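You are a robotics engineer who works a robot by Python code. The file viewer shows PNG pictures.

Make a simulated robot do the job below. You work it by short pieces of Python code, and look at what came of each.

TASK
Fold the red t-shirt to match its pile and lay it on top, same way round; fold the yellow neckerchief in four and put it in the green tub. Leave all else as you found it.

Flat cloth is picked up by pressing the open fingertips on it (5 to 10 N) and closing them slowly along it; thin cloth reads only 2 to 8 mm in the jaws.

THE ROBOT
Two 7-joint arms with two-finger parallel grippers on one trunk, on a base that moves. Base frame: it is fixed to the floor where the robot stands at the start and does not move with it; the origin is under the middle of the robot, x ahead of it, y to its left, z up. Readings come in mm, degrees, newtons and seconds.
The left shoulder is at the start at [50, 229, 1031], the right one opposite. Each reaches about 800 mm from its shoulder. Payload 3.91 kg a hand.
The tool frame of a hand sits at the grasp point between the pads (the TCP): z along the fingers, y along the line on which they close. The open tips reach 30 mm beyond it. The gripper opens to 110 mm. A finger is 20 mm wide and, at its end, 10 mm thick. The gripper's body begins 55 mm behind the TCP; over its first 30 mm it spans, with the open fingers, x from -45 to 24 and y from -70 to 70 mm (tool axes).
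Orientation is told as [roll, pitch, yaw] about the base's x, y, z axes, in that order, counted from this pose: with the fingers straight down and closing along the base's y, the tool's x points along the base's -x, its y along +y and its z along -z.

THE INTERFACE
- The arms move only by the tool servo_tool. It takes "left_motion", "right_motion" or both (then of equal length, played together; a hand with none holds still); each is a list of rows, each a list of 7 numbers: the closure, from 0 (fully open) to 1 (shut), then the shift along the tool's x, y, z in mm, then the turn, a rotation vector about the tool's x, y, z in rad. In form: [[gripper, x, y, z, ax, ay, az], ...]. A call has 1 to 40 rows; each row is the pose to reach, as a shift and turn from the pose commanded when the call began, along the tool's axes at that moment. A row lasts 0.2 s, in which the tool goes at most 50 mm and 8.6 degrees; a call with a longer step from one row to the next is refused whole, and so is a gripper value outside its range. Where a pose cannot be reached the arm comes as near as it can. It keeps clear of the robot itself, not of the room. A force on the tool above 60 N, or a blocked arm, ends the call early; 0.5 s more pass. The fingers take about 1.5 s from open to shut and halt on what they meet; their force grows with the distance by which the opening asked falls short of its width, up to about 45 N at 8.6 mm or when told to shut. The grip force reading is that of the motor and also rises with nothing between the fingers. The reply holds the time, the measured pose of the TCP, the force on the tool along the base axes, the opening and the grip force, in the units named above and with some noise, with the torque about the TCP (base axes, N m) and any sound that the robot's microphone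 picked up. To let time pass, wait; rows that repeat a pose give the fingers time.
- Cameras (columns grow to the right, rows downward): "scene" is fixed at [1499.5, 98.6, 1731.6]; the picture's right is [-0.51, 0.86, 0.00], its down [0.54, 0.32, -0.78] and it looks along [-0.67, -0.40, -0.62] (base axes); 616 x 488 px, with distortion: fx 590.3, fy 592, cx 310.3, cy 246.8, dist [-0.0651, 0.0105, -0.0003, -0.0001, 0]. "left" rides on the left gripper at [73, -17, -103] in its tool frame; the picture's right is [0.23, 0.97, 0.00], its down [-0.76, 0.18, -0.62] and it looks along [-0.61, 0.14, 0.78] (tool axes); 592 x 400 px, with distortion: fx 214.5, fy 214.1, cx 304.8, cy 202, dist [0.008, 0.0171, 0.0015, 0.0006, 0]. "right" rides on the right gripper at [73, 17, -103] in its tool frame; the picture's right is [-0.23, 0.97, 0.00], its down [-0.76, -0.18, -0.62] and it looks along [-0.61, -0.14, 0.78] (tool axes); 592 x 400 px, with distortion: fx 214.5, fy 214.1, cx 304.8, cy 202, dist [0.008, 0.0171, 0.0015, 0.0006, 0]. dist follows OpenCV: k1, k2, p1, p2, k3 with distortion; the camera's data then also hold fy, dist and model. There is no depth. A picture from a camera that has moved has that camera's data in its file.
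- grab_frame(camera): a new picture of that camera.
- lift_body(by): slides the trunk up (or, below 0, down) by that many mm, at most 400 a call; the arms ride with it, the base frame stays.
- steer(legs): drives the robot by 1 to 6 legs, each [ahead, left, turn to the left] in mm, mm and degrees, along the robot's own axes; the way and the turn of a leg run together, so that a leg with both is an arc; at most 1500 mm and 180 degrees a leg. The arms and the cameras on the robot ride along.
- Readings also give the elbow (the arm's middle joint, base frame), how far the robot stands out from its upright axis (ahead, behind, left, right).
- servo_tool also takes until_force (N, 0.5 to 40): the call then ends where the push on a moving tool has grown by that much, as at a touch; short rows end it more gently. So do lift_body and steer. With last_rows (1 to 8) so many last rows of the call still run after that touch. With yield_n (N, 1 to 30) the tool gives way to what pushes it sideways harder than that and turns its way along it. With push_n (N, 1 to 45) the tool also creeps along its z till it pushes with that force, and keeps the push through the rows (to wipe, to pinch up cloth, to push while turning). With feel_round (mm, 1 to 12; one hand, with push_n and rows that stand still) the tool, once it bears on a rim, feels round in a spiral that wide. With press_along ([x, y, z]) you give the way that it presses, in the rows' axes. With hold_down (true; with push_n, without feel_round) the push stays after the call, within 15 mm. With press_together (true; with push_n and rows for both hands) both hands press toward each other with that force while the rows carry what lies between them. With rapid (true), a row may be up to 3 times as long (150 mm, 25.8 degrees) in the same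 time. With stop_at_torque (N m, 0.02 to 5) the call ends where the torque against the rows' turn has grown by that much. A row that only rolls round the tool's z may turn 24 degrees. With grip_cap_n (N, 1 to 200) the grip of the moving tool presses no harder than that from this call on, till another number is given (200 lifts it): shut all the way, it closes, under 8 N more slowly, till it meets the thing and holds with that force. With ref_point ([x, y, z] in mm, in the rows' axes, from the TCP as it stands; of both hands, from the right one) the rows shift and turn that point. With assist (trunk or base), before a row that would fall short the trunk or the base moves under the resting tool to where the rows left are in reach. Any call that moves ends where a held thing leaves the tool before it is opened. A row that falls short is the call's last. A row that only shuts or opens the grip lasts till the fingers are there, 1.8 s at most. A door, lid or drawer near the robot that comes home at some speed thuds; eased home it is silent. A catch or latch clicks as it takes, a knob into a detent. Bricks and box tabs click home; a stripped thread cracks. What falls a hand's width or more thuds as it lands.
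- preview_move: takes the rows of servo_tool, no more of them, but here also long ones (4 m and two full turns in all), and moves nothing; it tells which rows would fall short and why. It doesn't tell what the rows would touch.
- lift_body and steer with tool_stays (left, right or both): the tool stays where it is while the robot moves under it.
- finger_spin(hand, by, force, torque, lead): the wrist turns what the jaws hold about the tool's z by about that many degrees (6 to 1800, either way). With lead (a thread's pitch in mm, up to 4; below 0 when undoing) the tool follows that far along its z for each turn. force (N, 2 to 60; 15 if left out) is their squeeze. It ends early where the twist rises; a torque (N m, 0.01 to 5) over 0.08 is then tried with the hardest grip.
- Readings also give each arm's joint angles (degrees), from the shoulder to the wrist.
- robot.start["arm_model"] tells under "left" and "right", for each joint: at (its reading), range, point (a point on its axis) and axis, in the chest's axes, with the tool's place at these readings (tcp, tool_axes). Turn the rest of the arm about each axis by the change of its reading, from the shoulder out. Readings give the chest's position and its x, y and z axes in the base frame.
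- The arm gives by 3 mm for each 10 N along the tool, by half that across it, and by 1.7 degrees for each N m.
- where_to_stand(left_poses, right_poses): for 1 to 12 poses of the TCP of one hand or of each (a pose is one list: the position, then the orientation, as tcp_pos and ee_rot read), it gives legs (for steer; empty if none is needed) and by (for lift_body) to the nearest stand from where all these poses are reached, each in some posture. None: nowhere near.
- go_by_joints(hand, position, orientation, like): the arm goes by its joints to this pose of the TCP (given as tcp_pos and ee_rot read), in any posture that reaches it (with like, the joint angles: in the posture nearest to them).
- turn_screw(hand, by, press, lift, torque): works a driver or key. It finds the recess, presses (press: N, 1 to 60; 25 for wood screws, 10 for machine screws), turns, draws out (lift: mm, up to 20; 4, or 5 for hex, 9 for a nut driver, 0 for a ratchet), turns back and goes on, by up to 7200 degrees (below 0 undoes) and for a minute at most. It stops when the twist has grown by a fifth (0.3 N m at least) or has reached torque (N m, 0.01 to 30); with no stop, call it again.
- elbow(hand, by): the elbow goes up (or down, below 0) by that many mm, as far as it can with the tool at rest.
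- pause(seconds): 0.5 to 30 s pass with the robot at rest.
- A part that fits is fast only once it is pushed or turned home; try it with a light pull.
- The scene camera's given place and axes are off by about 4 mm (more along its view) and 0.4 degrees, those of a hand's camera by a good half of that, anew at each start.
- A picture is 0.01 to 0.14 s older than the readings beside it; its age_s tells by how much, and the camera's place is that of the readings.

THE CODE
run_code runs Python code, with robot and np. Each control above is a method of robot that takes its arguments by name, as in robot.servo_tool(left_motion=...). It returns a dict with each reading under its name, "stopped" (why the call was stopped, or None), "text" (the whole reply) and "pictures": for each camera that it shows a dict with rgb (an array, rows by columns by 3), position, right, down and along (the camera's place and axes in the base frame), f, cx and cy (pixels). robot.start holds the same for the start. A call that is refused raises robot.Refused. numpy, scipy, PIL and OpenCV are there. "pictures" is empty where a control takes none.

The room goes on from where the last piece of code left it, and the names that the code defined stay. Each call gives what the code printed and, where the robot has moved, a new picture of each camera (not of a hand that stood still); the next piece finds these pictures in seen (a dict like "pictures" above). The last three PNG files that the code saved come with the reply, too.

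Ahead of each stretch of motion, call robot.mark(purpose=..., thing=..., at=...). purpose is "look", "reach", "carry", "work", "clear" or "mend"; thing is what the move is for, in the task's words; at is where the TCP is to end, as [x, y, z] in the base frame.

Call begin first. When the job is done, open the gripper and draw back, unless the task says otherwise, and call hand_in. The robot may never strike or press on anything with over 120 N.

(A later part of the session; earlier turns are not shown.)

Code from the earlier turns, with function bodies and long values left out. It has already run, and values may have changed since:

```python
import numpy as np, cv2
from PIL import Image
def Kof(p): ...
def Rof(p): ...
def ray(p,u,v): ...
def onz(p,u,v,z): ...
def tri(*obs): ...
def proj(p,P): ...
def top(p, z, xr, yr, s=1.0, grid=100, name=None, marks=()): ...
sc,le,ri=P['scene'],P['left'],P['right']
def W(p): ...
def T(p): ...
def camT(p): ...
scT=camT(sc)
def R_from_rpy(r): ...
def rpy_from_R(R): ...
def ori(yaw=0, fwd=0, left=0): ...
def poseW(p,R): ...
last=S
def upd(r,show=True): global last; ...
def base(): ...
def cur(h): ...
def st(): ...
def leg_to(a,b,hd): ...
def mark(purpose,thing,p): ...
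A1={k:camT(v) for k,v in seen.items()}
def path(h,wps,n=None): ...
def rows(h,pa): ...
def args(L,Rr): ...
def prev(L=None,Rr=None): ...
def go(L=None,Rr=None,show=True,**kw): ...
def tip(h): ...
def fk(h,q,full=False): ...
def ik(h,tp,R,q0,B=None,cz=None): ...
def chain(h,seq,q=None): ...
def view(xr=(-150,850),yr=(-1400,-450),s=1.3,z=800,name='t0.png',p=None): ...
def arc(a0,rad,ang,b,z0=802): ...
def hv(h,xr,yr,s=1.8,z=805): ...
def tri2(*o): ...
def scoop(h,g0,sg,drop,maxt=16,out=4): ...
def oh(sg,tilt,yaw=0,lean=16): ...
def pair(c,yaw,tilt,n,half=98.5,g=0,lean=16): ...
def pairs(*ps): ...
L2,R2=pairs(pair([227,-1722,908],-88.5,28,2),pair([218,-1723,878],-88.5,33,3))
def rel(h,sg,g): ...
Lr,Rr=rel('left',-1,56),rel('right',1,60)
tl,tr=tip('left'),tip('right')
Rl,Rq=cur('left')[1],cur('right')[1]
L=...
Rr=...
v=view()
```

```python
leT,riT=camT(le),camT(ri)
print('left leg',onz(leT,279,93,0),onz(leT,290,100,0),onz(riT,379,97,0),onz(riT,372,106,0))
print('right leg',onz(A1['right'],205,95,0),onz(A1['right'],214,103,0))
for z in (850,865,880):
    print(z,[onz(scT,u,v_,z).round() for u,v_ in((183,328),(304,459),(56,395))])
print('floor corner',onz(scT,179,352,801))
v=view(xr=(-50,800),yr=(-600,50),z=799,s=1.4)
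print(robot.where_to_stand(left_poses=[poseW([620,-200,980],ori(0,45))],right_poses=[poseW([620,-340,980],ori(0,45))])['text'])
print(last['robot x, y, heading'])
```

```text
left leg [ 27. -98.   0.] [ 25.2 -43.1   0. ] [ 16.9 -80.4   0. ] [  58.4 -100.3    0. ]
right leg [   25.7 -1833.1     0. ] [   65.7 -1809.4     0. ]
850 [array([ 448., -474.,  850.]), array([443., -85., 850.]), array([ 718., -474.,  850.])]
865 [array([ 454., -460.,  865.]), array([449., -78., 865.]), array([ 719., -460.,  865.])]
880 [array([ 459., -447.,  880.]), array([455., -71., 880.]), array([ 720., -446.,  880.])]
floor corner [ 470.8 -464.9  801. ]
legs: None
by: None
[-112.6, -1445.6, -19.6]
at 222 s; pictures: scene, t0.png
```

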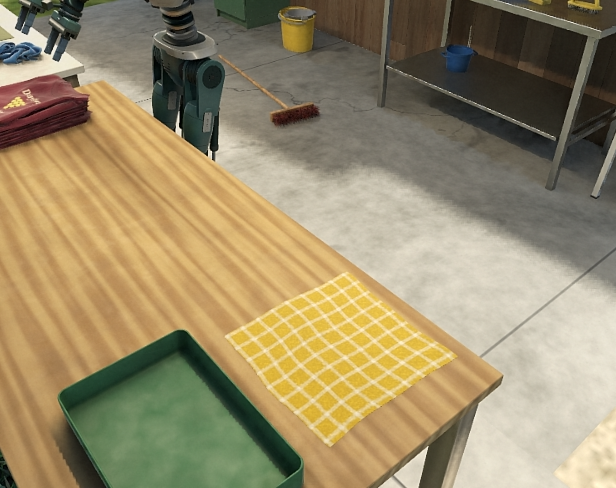

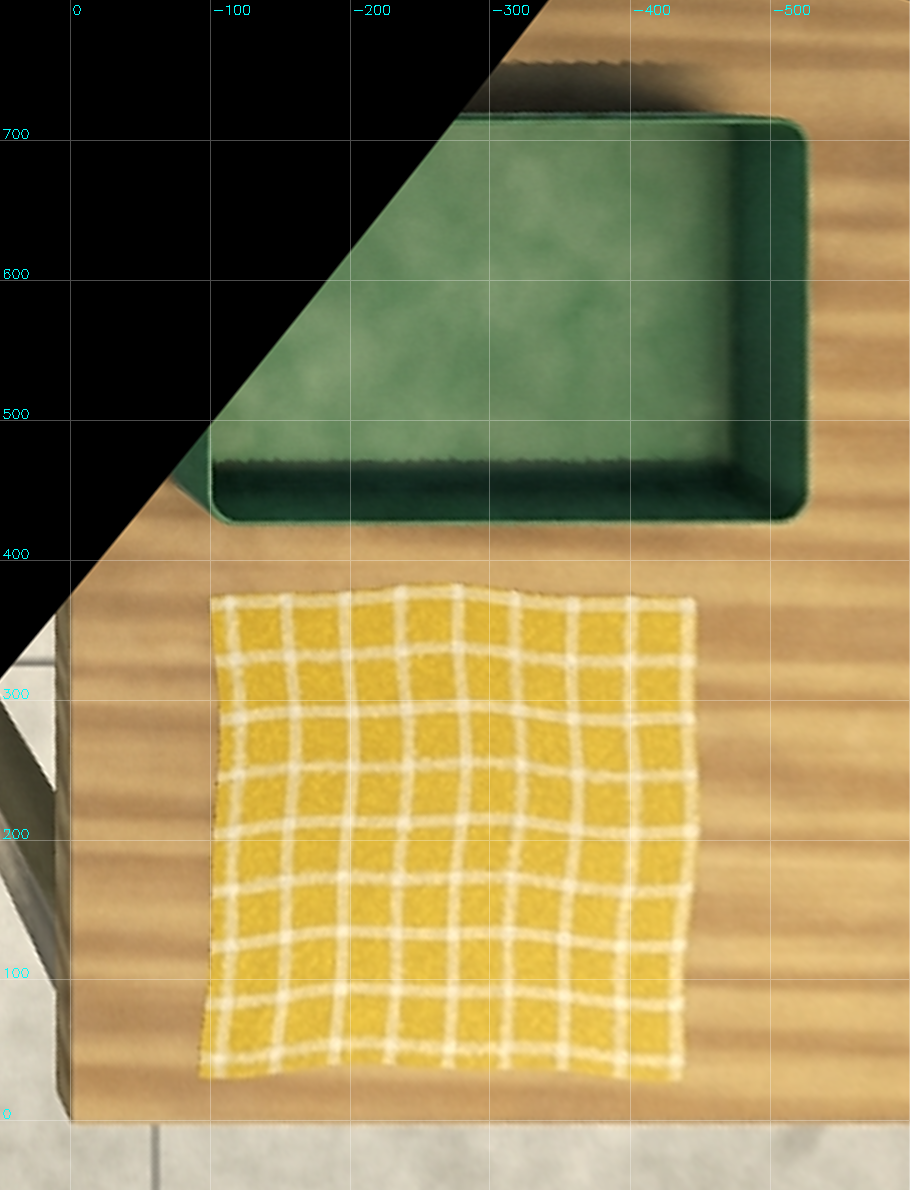

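```python
mark('reach','yellow neckerchief',[50,-112,830])
r=upd(robot.steer(legs=[leg_to(-220,-285,0.0)]))
oKL,oKR=ori(-135),ori(-45)
B=base()
chain('left',[([50,-112,1030],oKL),([50,-112,800],oKL,B,1074),([40,-117,880],ori(-110,-8),B,1074),([305,-123,820],ori(-90,-30),B,1074)])
chain('right',[([150,-440,1040],ori(-110,15)),([50,-415,1030],oKR),([50,-415,797],oKR,B,1074),([40,-410,880],ori(-70,-8),B,1074),([305,-418,820],ori(-90,-30),B,1074)])
```

```text
t 234.1 stopped: None base [-218.  -295.5   -0.3] chest z 1274.2
  left tcp [ 251.9 -200.5 1084. ] tip [ 269.4 -202.  1059.7] rpy [   5.2   35.5 -176.1] F [0.6 0.3 0.2] w 56.4 gf 0.1 q [ 108.   32. -117.  121.   56.  -66.  -78.] elb [  93.   84. 1350.]
  right tcp [ 248.9 -492.3 1084.2] tip [ 266.6 -490.4 1060. ] rpy [ -4.6  36.  178.4] F [-0.1 -0.   0.3] w 59.8 gf 0.0 q [  99.   56. -108.  127. -128.   65.   81.] elb [  16. -773. 1297.]
  > stops so far: 1
left [  50 -112 1030] err 7.7 [ 118.   51. -126.  142.   92.  -69.  -50.] elb [  24.  163. 1360.]
left [  50 -112  800] err 4.0 [ 111.   51. -127.  142.   83.  -67.  -46.] elb [  33.  162. 1138.]
left [  40 -117  880] err 0.0 [ 119.   53. -115.  140.  109.  -78.  -30.] elb [  13.  170. 1164.]
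left [ 305 -123  820] err 0.0 [  91.   12. -112.   37.  120. -105.  -66.] elb [ 141.  -23. 1069.]
right [ 150 -440 1040] err 0.0 [ 104.   45. -110.  133. -105.   76.   20.] elb [  59. -730. 1324.]
right [  50 -415 1030] err 0.0 [ 102.   39. -107.  139.  -92.   77.  -36.] elb [  79. -706. 1319.]
right [  50 -415  797] err 0.0 [  96.   38. -110.  138.  -99.   76.  -35.] elb [  84. -704. 1094.]
right [  40 -410  880] err 0.0 [ 106.   39. -100.  135.  -73.   81.  -18.] elb [  73. -708. 1140.]
right [ 305 -418  820] err 0.0 [  88.    4. -105.   30.  -65.  108.  -64.] elb [ 141. -526. 1056.]
at 234 s; pictures: scene, right, left
```

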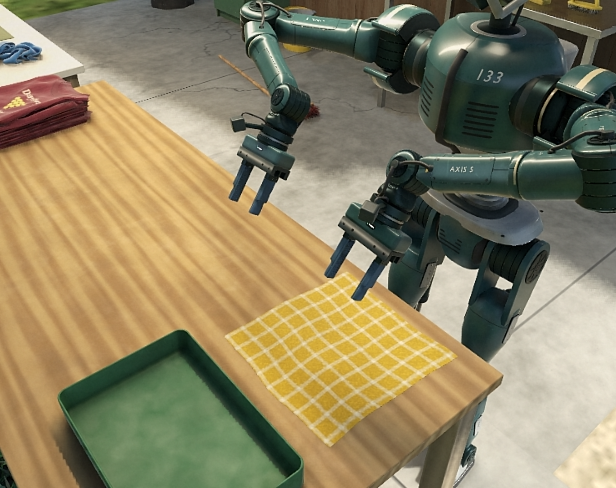

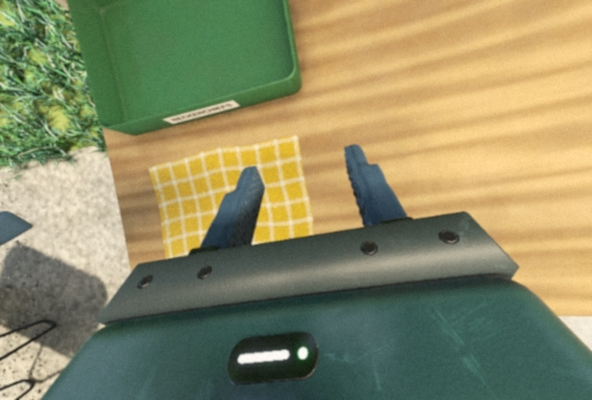

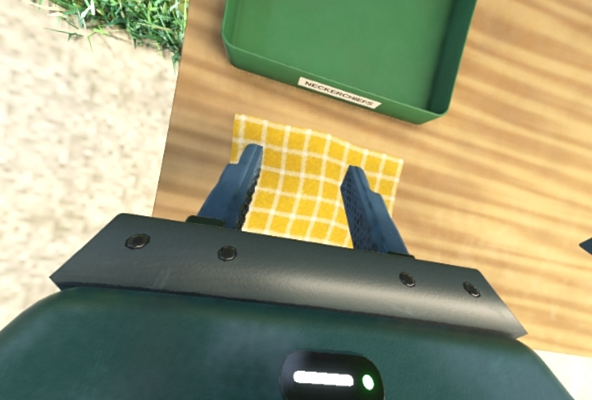

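```python
K0={k:camT(p) for k,p in seen.items()}
a=top(K0['left'],862,(300,760),(-560,0),1.4,grid=50);b=top(K0['right'],862,(300,760),(-560,0),1.4,grid=50)
Image.fromarray(np.hstack([a,b])).save('t0.png')
print(onz(K0['left'],234,114,800),onz(K0['left'],404,159,800),onz(K0['right'],150,166,797),onz(K0['right'],298,136,797))
L=[([150,-150,1020],ori(-155,14),40,9),([56,-116,990],oKL,27,9)]
Rr=[([150,-445,1020],ori(-113,14),40,9),([54,-412,987],oKR,27,9)]
prev(L,Rr)
```

```text
[ 365.2 -106.1  800. ] [ 366.9 -456.1  800. ] [368.9 -95.3 797. ] [ 362.7 -439.7  797. ]
left_motion 18 max step 15.5 3.5
right_motion 18 max step 14.5 7.9
every row is in reach
at 234 s; pictures: scene, t0.png
```

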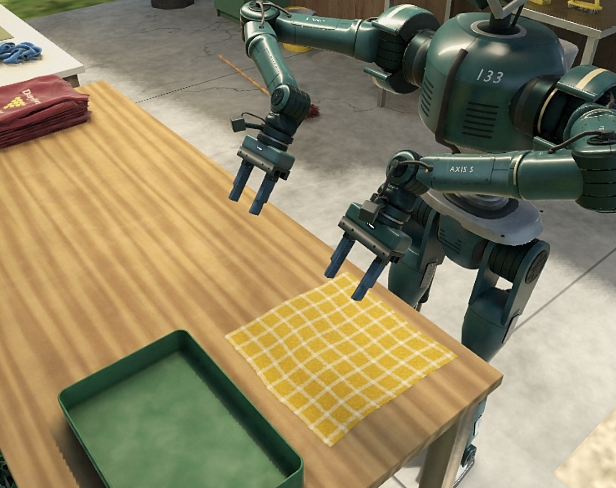

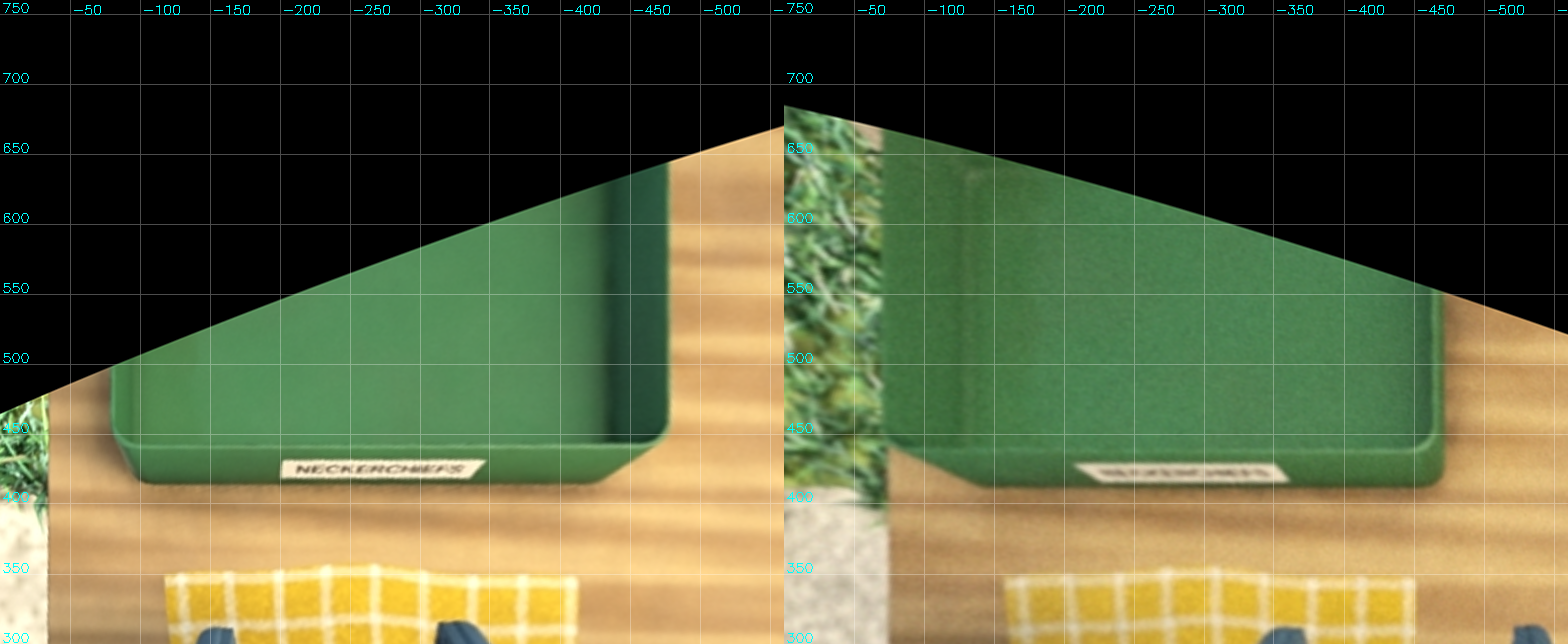

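```python
L=[([150,-150,1010],ori(-155,14),40,9),([47,-119,970],oKL,27,9)]
Rr=[([150,-445,1010],ori(-113,14),40,9),([45,-409,967],oKR,27,9)]
prev(L,Rr);r=go(L,Rr,show=False)
r=upd(robot.lift_body(by=-142))
hl=hv('left',(-20,130),(-200,-50),s=5,z=800);hr=hv('right',(-20,130),(-480,-330),s=5,z=797)
```

```text
left_motion 18 max step 15.5 3.5
right_motion 18 max step 14.4 7.9
every row is in reach
t 240.5 stopped: None base [-218.  -295.3   -0.3] chest z 1132.3
  left tcp [  46.6 -118.9  858.2] tip [  46.7 -119.   828.2] rpy [   0.3    0.  -135.2] F [-0.2 -0.2 -0.1] w 26.7 gf 0.0 q [  98.   51. -121.  142.   73.  -71.  -42.] elb [  40.  164. 1152.]
  right tcp [  45.1 -409.3  855.5] tip [  45.1 -409.3  825.5] rpy [  0.   -0.1 -45. ] F [-0.   0.3 -0.1] w 27.0 gf 0.0 q [ 102.   31. -123.  138. -103.   64.  -29.] elb [ 100. -672. 1179.]
  > stops so far: 1
at 240 s; pictures: scene, right, left, l.png, r.png
```

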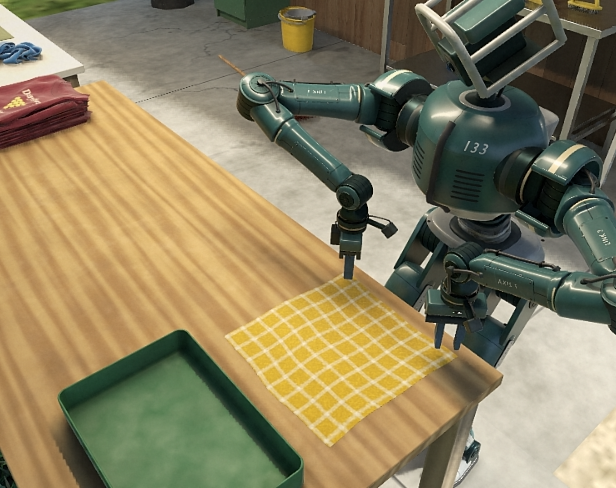

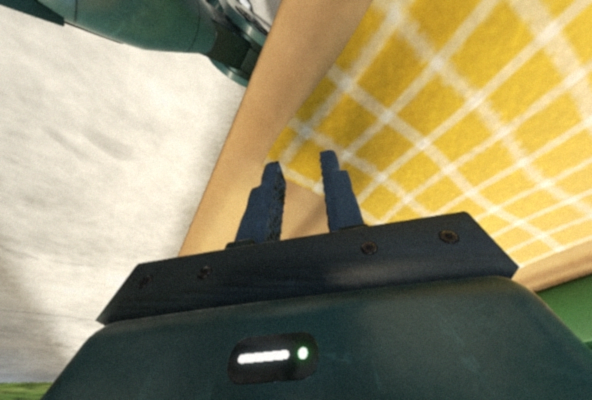

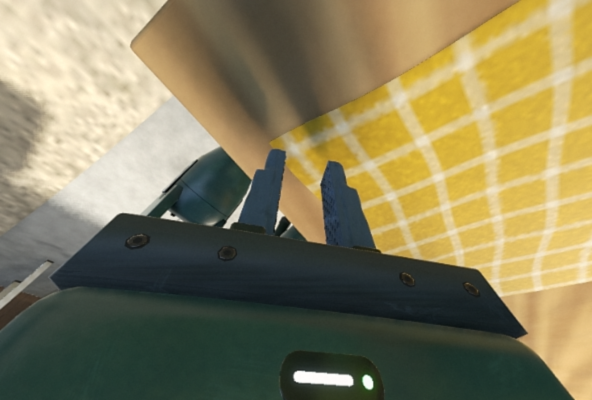

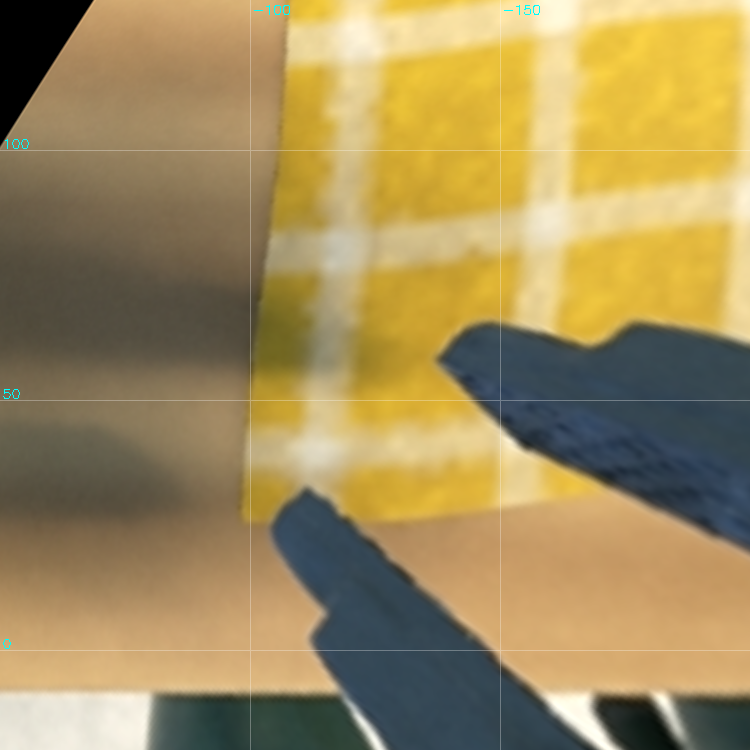

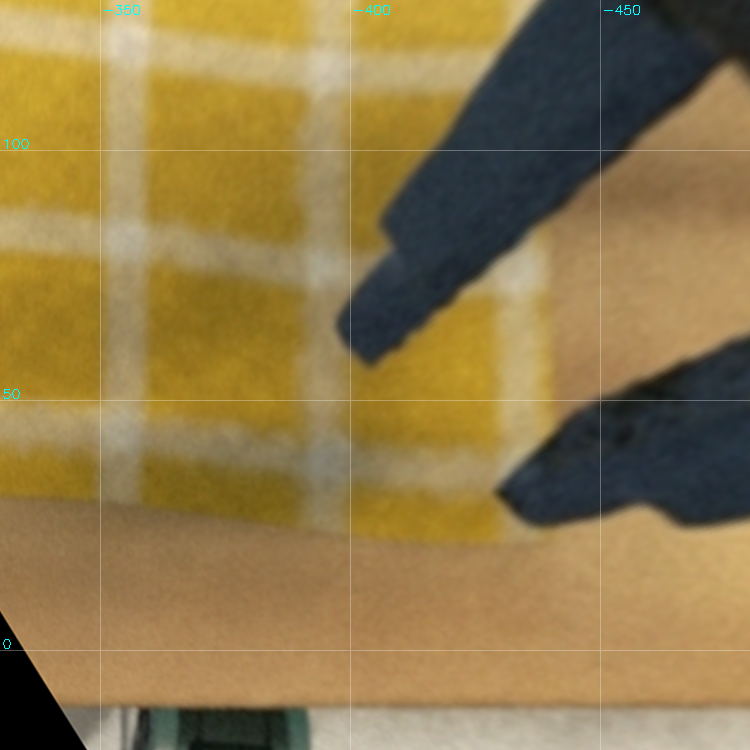

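```python
r=go([([46,-118,810],oKL,27,2)],[([41.5,-420.5,807],oKR,27,2)],show=False)
r=go([([46,-118,795],oKL,27,5)],[([41.5,-420.5,792],oKR,27,5)],until_force=2.5)
mark('work','yellow neckerchief',[54,-126,830])
tl,tr=tip('left'),tip('right');dl=np.array([8,-8,0]);dr=np.array([8,8,0])
r=go([(tl,oKL,27,4),(tl+dl,oKL,0,5),(tl+dl,oKL,0,1)],[(tr,oKR,27,4),(tr+dr,oKR,0,5),(tr+dr,oKR,0,1)],push_n=6.5)
```

```text
t 242.6 stopped: stopped in row 4 (right hand): the force on the tool changed by as much as was asked; the commanded pose now lies on the row's line, as far along as the tool got base [-218.  -295.3   -0.3] chest z 1132.3
  left tcp [  45.8 -118.3  833.5] tip [  45.6 -118.3  803.5] rpy [  -0.2   -0.1 -134.7] F [0. 0. 0.] w 26.7 gf 0.0 q [  94.   50. -123.  140.   68.  -69.  -41.] elb [  46.  159. 1138.]
  right tcp [  41.8 -420.4  830. ] tip [  41.8 -420.5  800. ] rpy [ -0.   -0.1 -45.1] F [-0.2  0.   0.3] w 27.0 gf 0.1 q [  99.   33. -127.  137. -110.   63.  -29.] elb [  98. -680. 1161.]
  > left joints allow a turn about the tool's z of: [140.0, -220.0]
  > right joints allow a turn about the tool's z of: [210.0, -150.0]
  > stops so far: 1
  > stopped in row 4 (right hand): the force on the tool changed by as much as was asked; the commanded pose now lies on the row's line, as far along as the tool got
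t 244.8 stopped: None base [-218.  -295.3   -0.3] chest z 1132.3
  left tcp [  53.8 -125.7  831.2] tip [  53.8 -125.6  801.2] rpy [  -0.2    0.1 -135.4] F [-1.2  1.   5.2] w 0.0 gf 34.2 q [  94.   48. -122.  138.   69.  -69.  -42.] elb [  54.  151. 1137.]
  right tcp [  49.1 -412.6  829.8] tip [  48.9 -412.5  799.8] rpy [ -0.1   0.4 -44.8] F [-1.6 -0.8  5.8] w 1.6 gf 45.6 q [  98.   32. -126.  135. -108.   63.  -30.] elb [ 101. -674. 1160.]
  > left joints allow a turn about the tool's z of: [140.0, -220.0]
  > right joints allow a turn about the tool's z of: [210.0, -150.0]
  > stops so far: 1
at 245 s; pictures: scene, right, left
```

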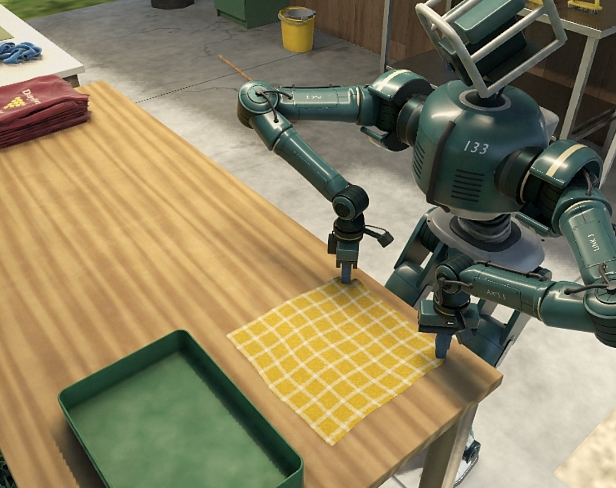

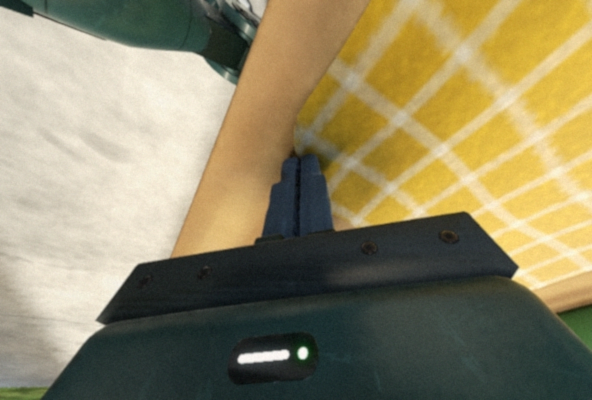

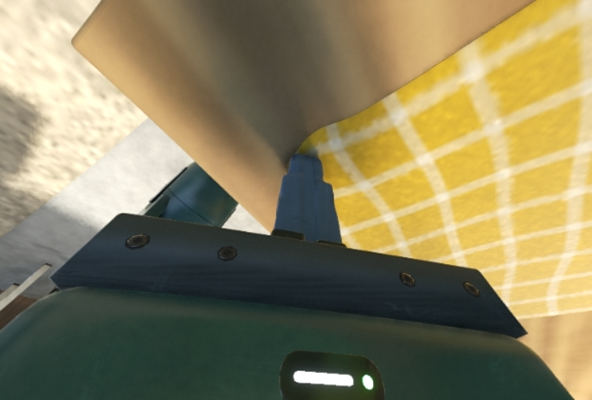

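```python
r=go([([52,-124,828],ori(-130),0,3)],[([48,-413,826],ori(-50),0,3)])
v=view(xr=(-50,450),yr=(-550,0),z=799,s=1.6)
Image.fromarray(v['rgb'][230:460,210:480]).resize((1350,1150),Image.BICUBIC).save('s.png')
```

```text
t 245.9 stopped: None base [-218.  -295.3   -0.3] chest z 1132.3
  left tcp [  52.2 -124.   855.9] tip [  52.3 -124.   825.9] rpy [   0.2    0.1 -129.7] F [-0.  -0.2 -0.1] w 0.0 gf 34.3 q [  97.   50. -120.  141.   73.  -71.  -37.] elb [  45.  159. 1147.]
  right tcp [  48.5 -413.   853.7] tip [  48.5 -413.   823.7] rpy [  0.    0.  -50.1] F [ 0.1  0.1 -0.3] w 1.6 gf 45.4 q [ 101.   33. -123.  137. -104.   65.  -26.] elb [  96. -680. 1173.]
  > left joints allow a turn about the tool's z of: [140.0, -210.0]
  > right joints allow a turn about the tool's z of: [200.0, -150.0]
  > stops so far: 1
at 246 s; pictures: scene, right, left, t0.png, s.png
```

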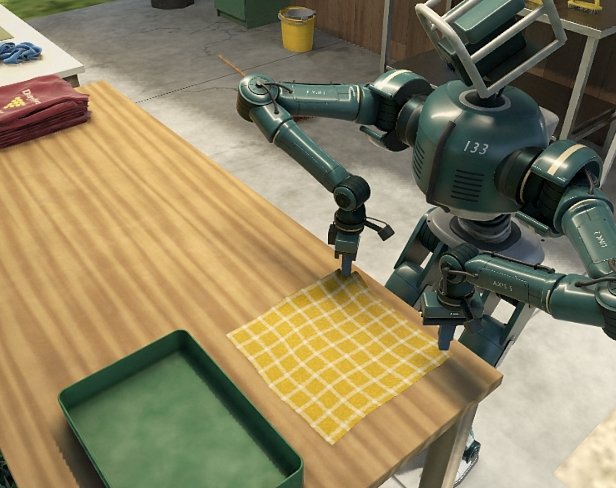

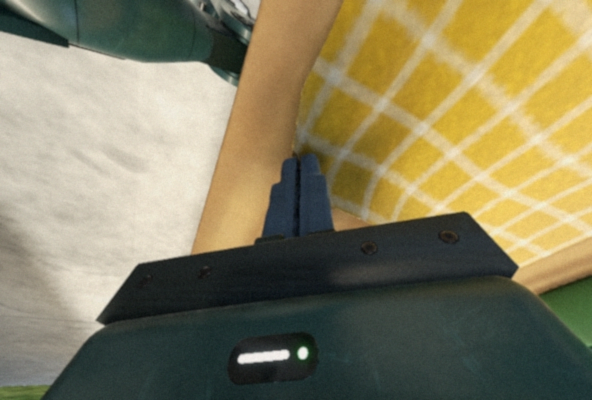

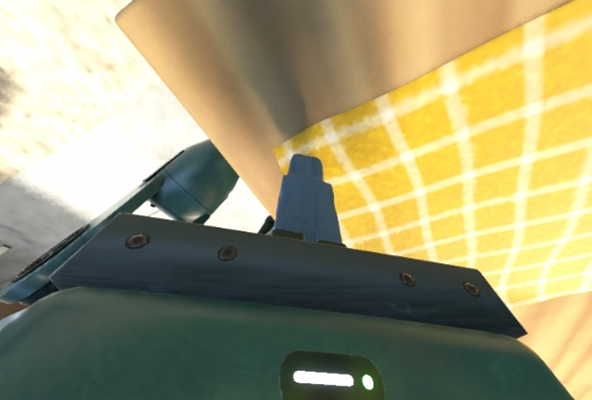

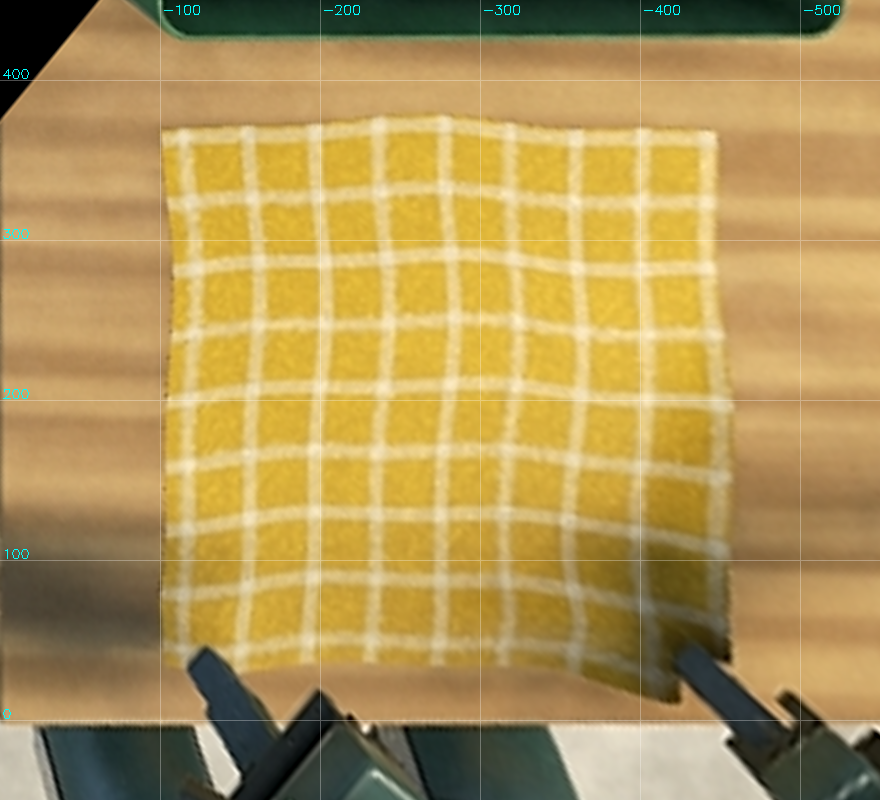

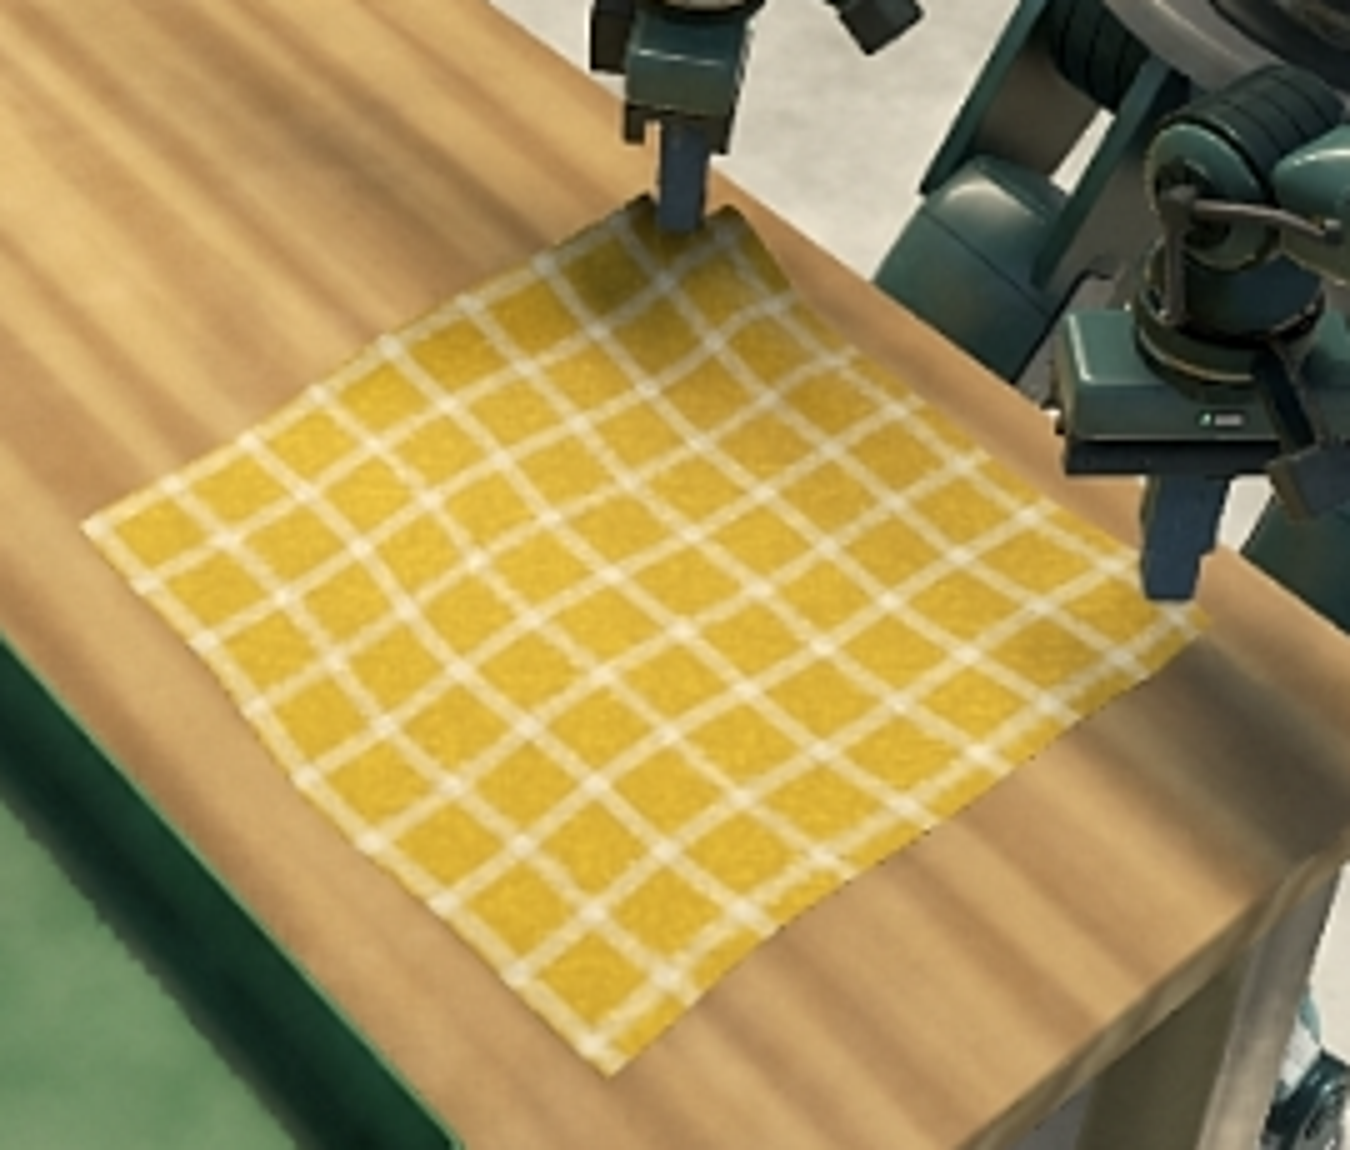

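```python
c=onz(camT(seen['left']),275,149,800);print(c)
p=c+[22.5,-22.5,0]
mark('mend','yellow neckerchief',p+[0,0,30])
r=go([([p[0],p[1],809],oKL,36,4)],show=False)
r=go([([p[0],p[1],795],oKL,36,5)],until_force=3,show=False)
tl=tip('left');dl=np.array([11,-11,0])
r=go([(tl,oKL,36,4),(tl+dl,oKL,0,7),(tl+dl,oKL,0,1)],push_n=7)
```

```text
[  31.7 -111.5  800. ]
t 251.6 stopped: None base [-218.  -295.3   -0.3] chest z 1132.4
  left tcp [  64.6 -145.   831.3] tip [  64.6 -145.   801.3] rpy [  -0.1    0.1 -135.3] F [-1.8  1.6  8.7] w 0.0 gf 34.9 q [  93.   43. -120.  135.   71.  -70.  -40.] elb [  70.  133. 1133.]
  right tcp [  48.3 -412.8  853.7] tip [  48.3 -412.8  823.7] rpy [  0.   -0.1 -50.1] F [-0.1  0.3 -0.4] w 1.6 gf 44.6 q [ 101.   33. -123.  137. -104.   65.  -26.] elb [  97. -679. 1173.]
  > left joints allow a turn about the tool's z of: [140.0, -220.0]
  > stops so far: 1
at 252 s; pictures: scene, left
```

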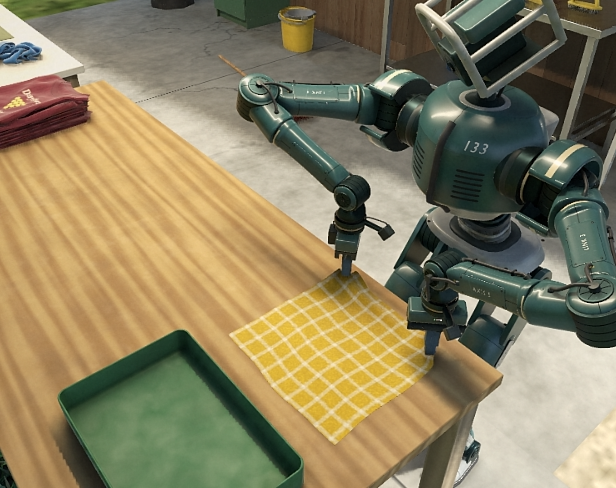

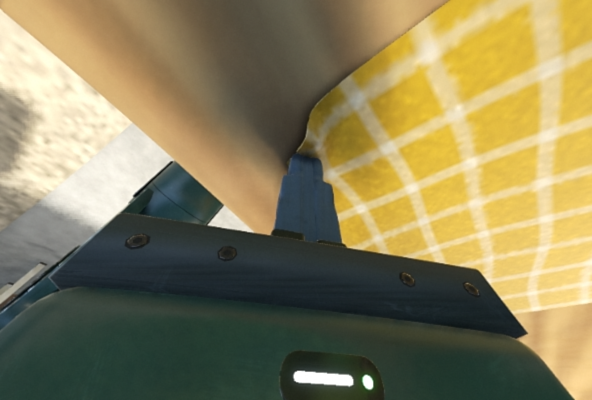

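```python
Image.fromarray(seen['left']['rgb'][60:240,220:420]).resize((1000,900),Image.BICUBIC).save('l0.png')
r=go([([63,-143,818],oKL,0,2)])
hl=hv('left',(-20,160),(-260,-60),s=5,z=800)
v=view(xr=(-50,450),yr=(-550,0),z=799,s=1.6)
```

```text
t 252.4 stopped: None base [-218.  -295.3   -0.3] chest z 1132.3
  left tcp [  63.3 -142.7  845.8] tip [  63.4 -142.8  815.8] rpy [   0.2    0.1 -134.9] F [-0.1 -0.3  0.1] w 0.0 gf 35.1 q [  94.   45. -118.  137.   73.  -71.  -40.] elb [  65.  139. 1141.]
  right tcp [  48.6 -412.8  853.7] tip [  48.6 -412.8  823.7] rpy [  0.   -0.1 -50.1] F [-0.   0.1 -0.1] w 1.6 gf 45.1 q [ 101.   33. -123.  137. -104.   65.  -26.] elb [  97. -679. 1173.]
  > left joints allow a turn about the tool's z of: [140.0, -220.0]
  > stops so far: 1
at 252 s; pictures: scene, left, l0.png, l.png, t0.png
```

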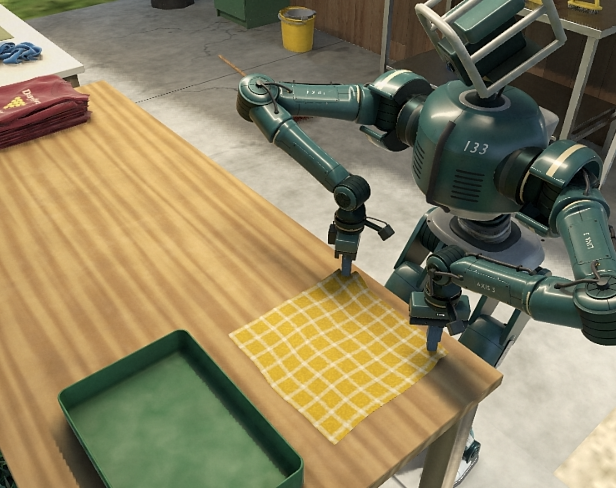

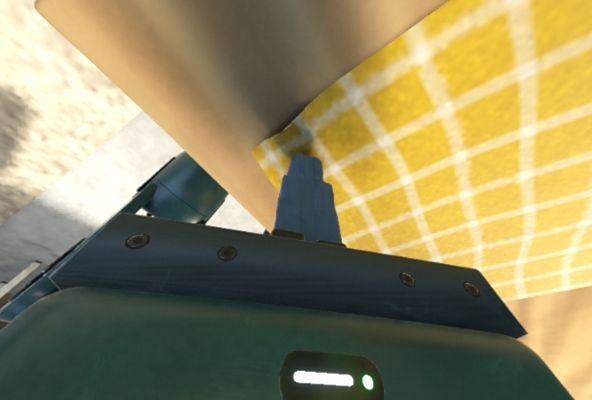

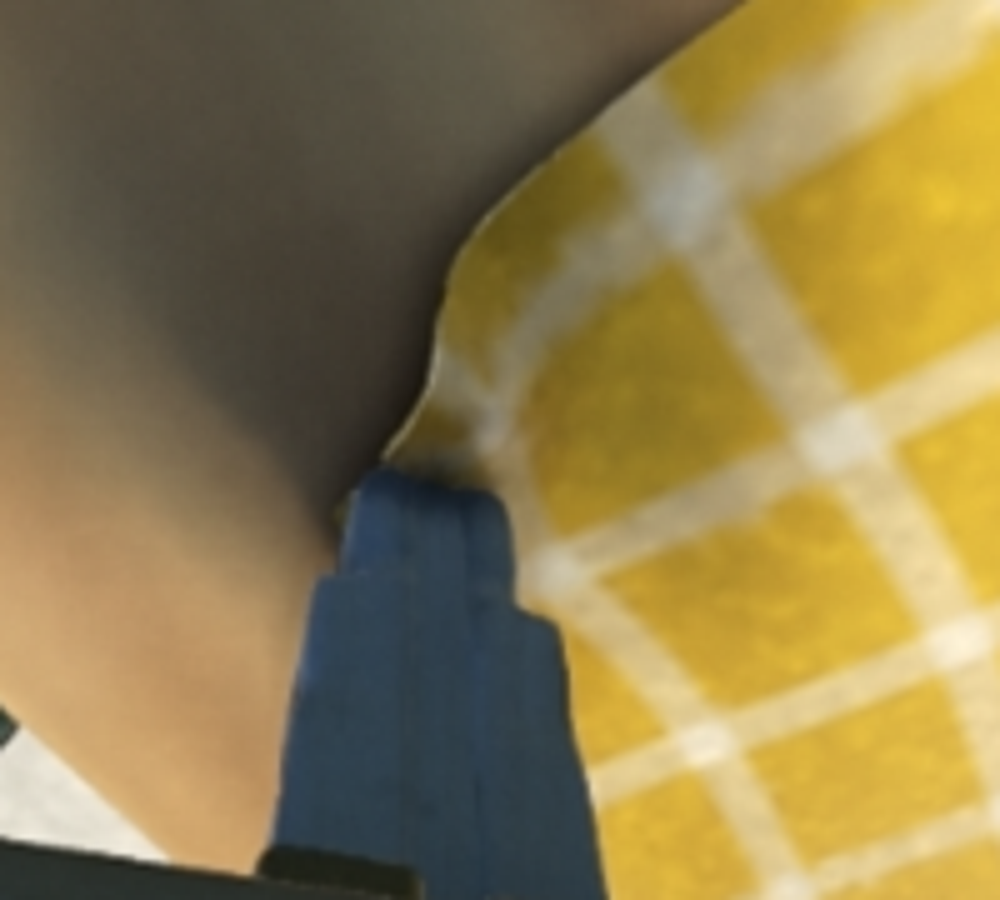

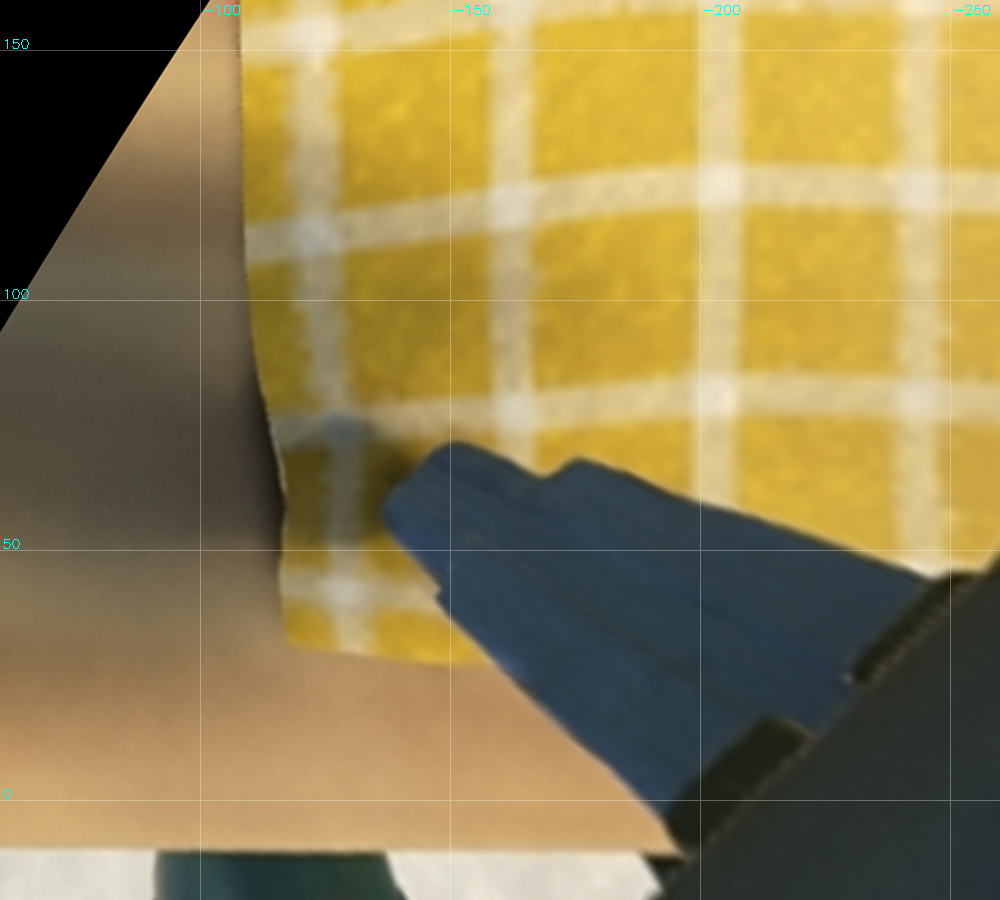

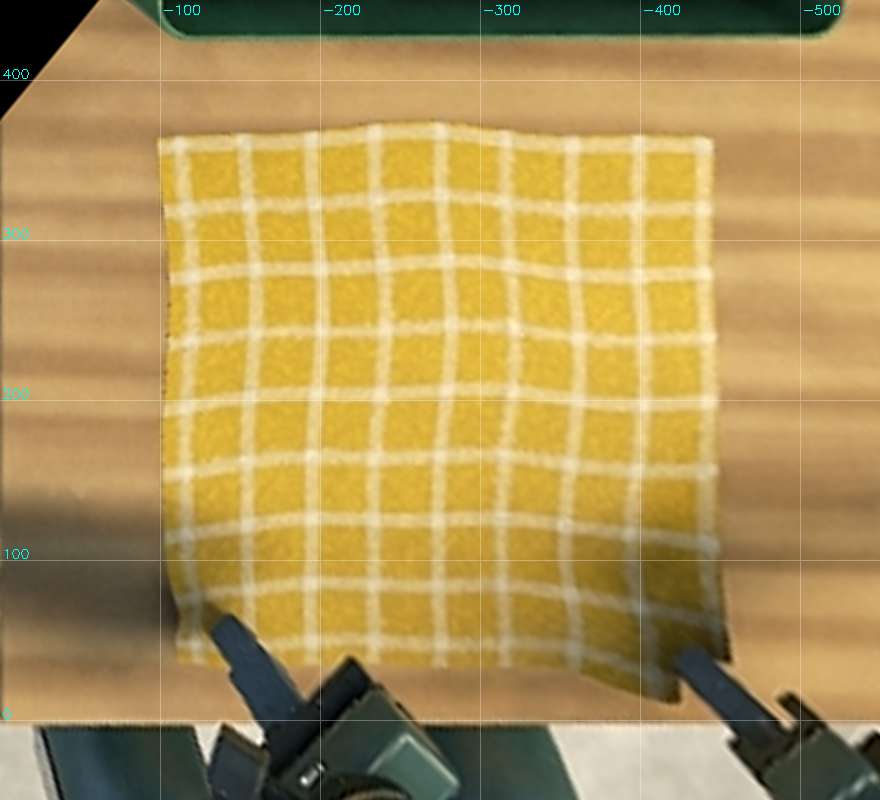

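```python
r=go([([63,-146,817],oKL,58,5),([63,-146,808],oKL,58,2)],show=False)
r=go([([63,-146,796],oKL,58,4)],until_force=3,show=False)
tl=tip('left')
r=go([(tl,oKL,58,3),(tl,oKL,0,12),(tl,oKL,0,1)],push_n=7)
```

```text
t 261.6 stopped: None base [-218.  -295.3   -0.3] chest z 1132.4
  left tcp [  62.9 -148.6  831.3] tip [  62.9 -149.   801.3] rpy [   0.6   -0.5 -135.3] F [-0.1 -4.   7.5] w 2.5 gf 45.2 q [  92.   44. -119.  136.   70.  -69.  -40.] elb [  70.  135. 1130.]
  right tcp [  48.2 -411.3  853.8] tip [  48.2 -411.1  823.8] rpy [  0.3   0.3 -49.9] F [ 0.1  5.7 -0.6] w 1.6 gf 45.0 q [ 101.   33. -122.  137. -104.   65.  -26.] elb [  96. -680. 1173.]
  > left joints allow a turn about the tool's z of: [140.0, -220.0]
  > stops so far: 1
at 262 s; pictures: scene, left
```

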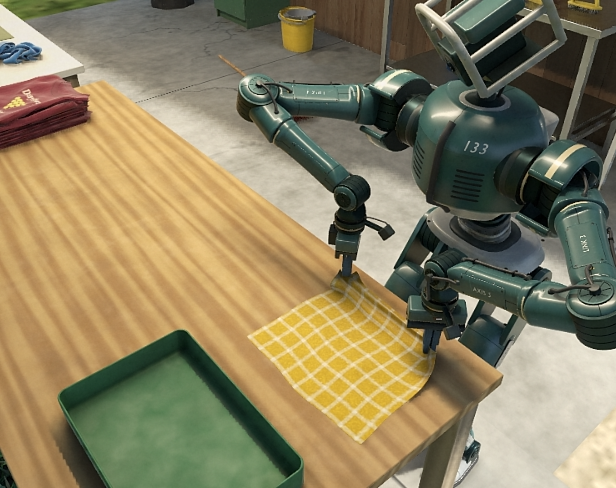

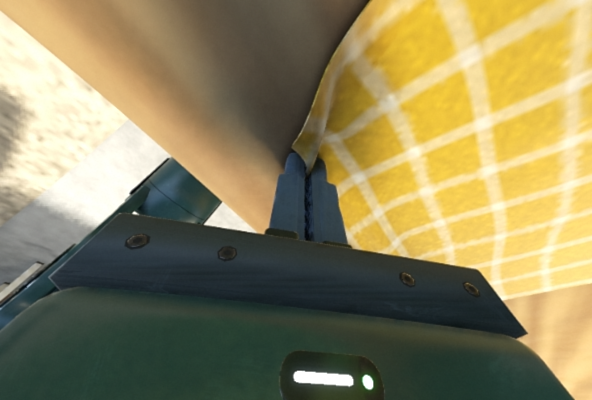

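```python
mark('work','yellow neckerchief',[290,-160,850])
r=go([([64,-156,808],oKL,0,1),([70,-162,845],ori(-125,-3),0,3)],[([48,-412,828],ori(-50),0,1),([50,-411,850],ori(-55,-3),0,3)])
v=view(xr=(-50,450),yr=(-550,0),z=799,s=1.6)
Image.fromarray(v['rgb'][220:460,210:480]).resize((1350,1200),Image.BICUBIC).save('s.png')
```

```text
t 263.0 stopped: None base [-218.  -295.3   -0.3] chest z 1132.3
  left tcp [  71.7 -160.2  872.6] tip [  70.2 -159.9  842.6] rpy [  -2.7   -1.2 -125. ] F [-0.1 -1.  -0.2] w 2.2 gf 45.2 q [  96.   42. -112.  134.   83.  -74.  -33.] elb [  76.  125. 1149.]
  right tcp [  51.6 -411.8  880.3] tip [  49.9 -412.1  850.3] rpy [ -2.9   1.3 -55.3] F [-0.2  0.5 -0.2] w 1.6 gf 44.7 q [ 104.   34. -119.  136.  -93.   68.  -26.] elb [  91. -685. 1188.]
  > left joints allow a turn about the tool's z of: [140.0, -200.0]
  > right joints allow a turn about the tool's z of: [200.0, -140.0]
  > stops so far: 1
at 263 s; pictures: scene, right, left, t0.png, s.png
```

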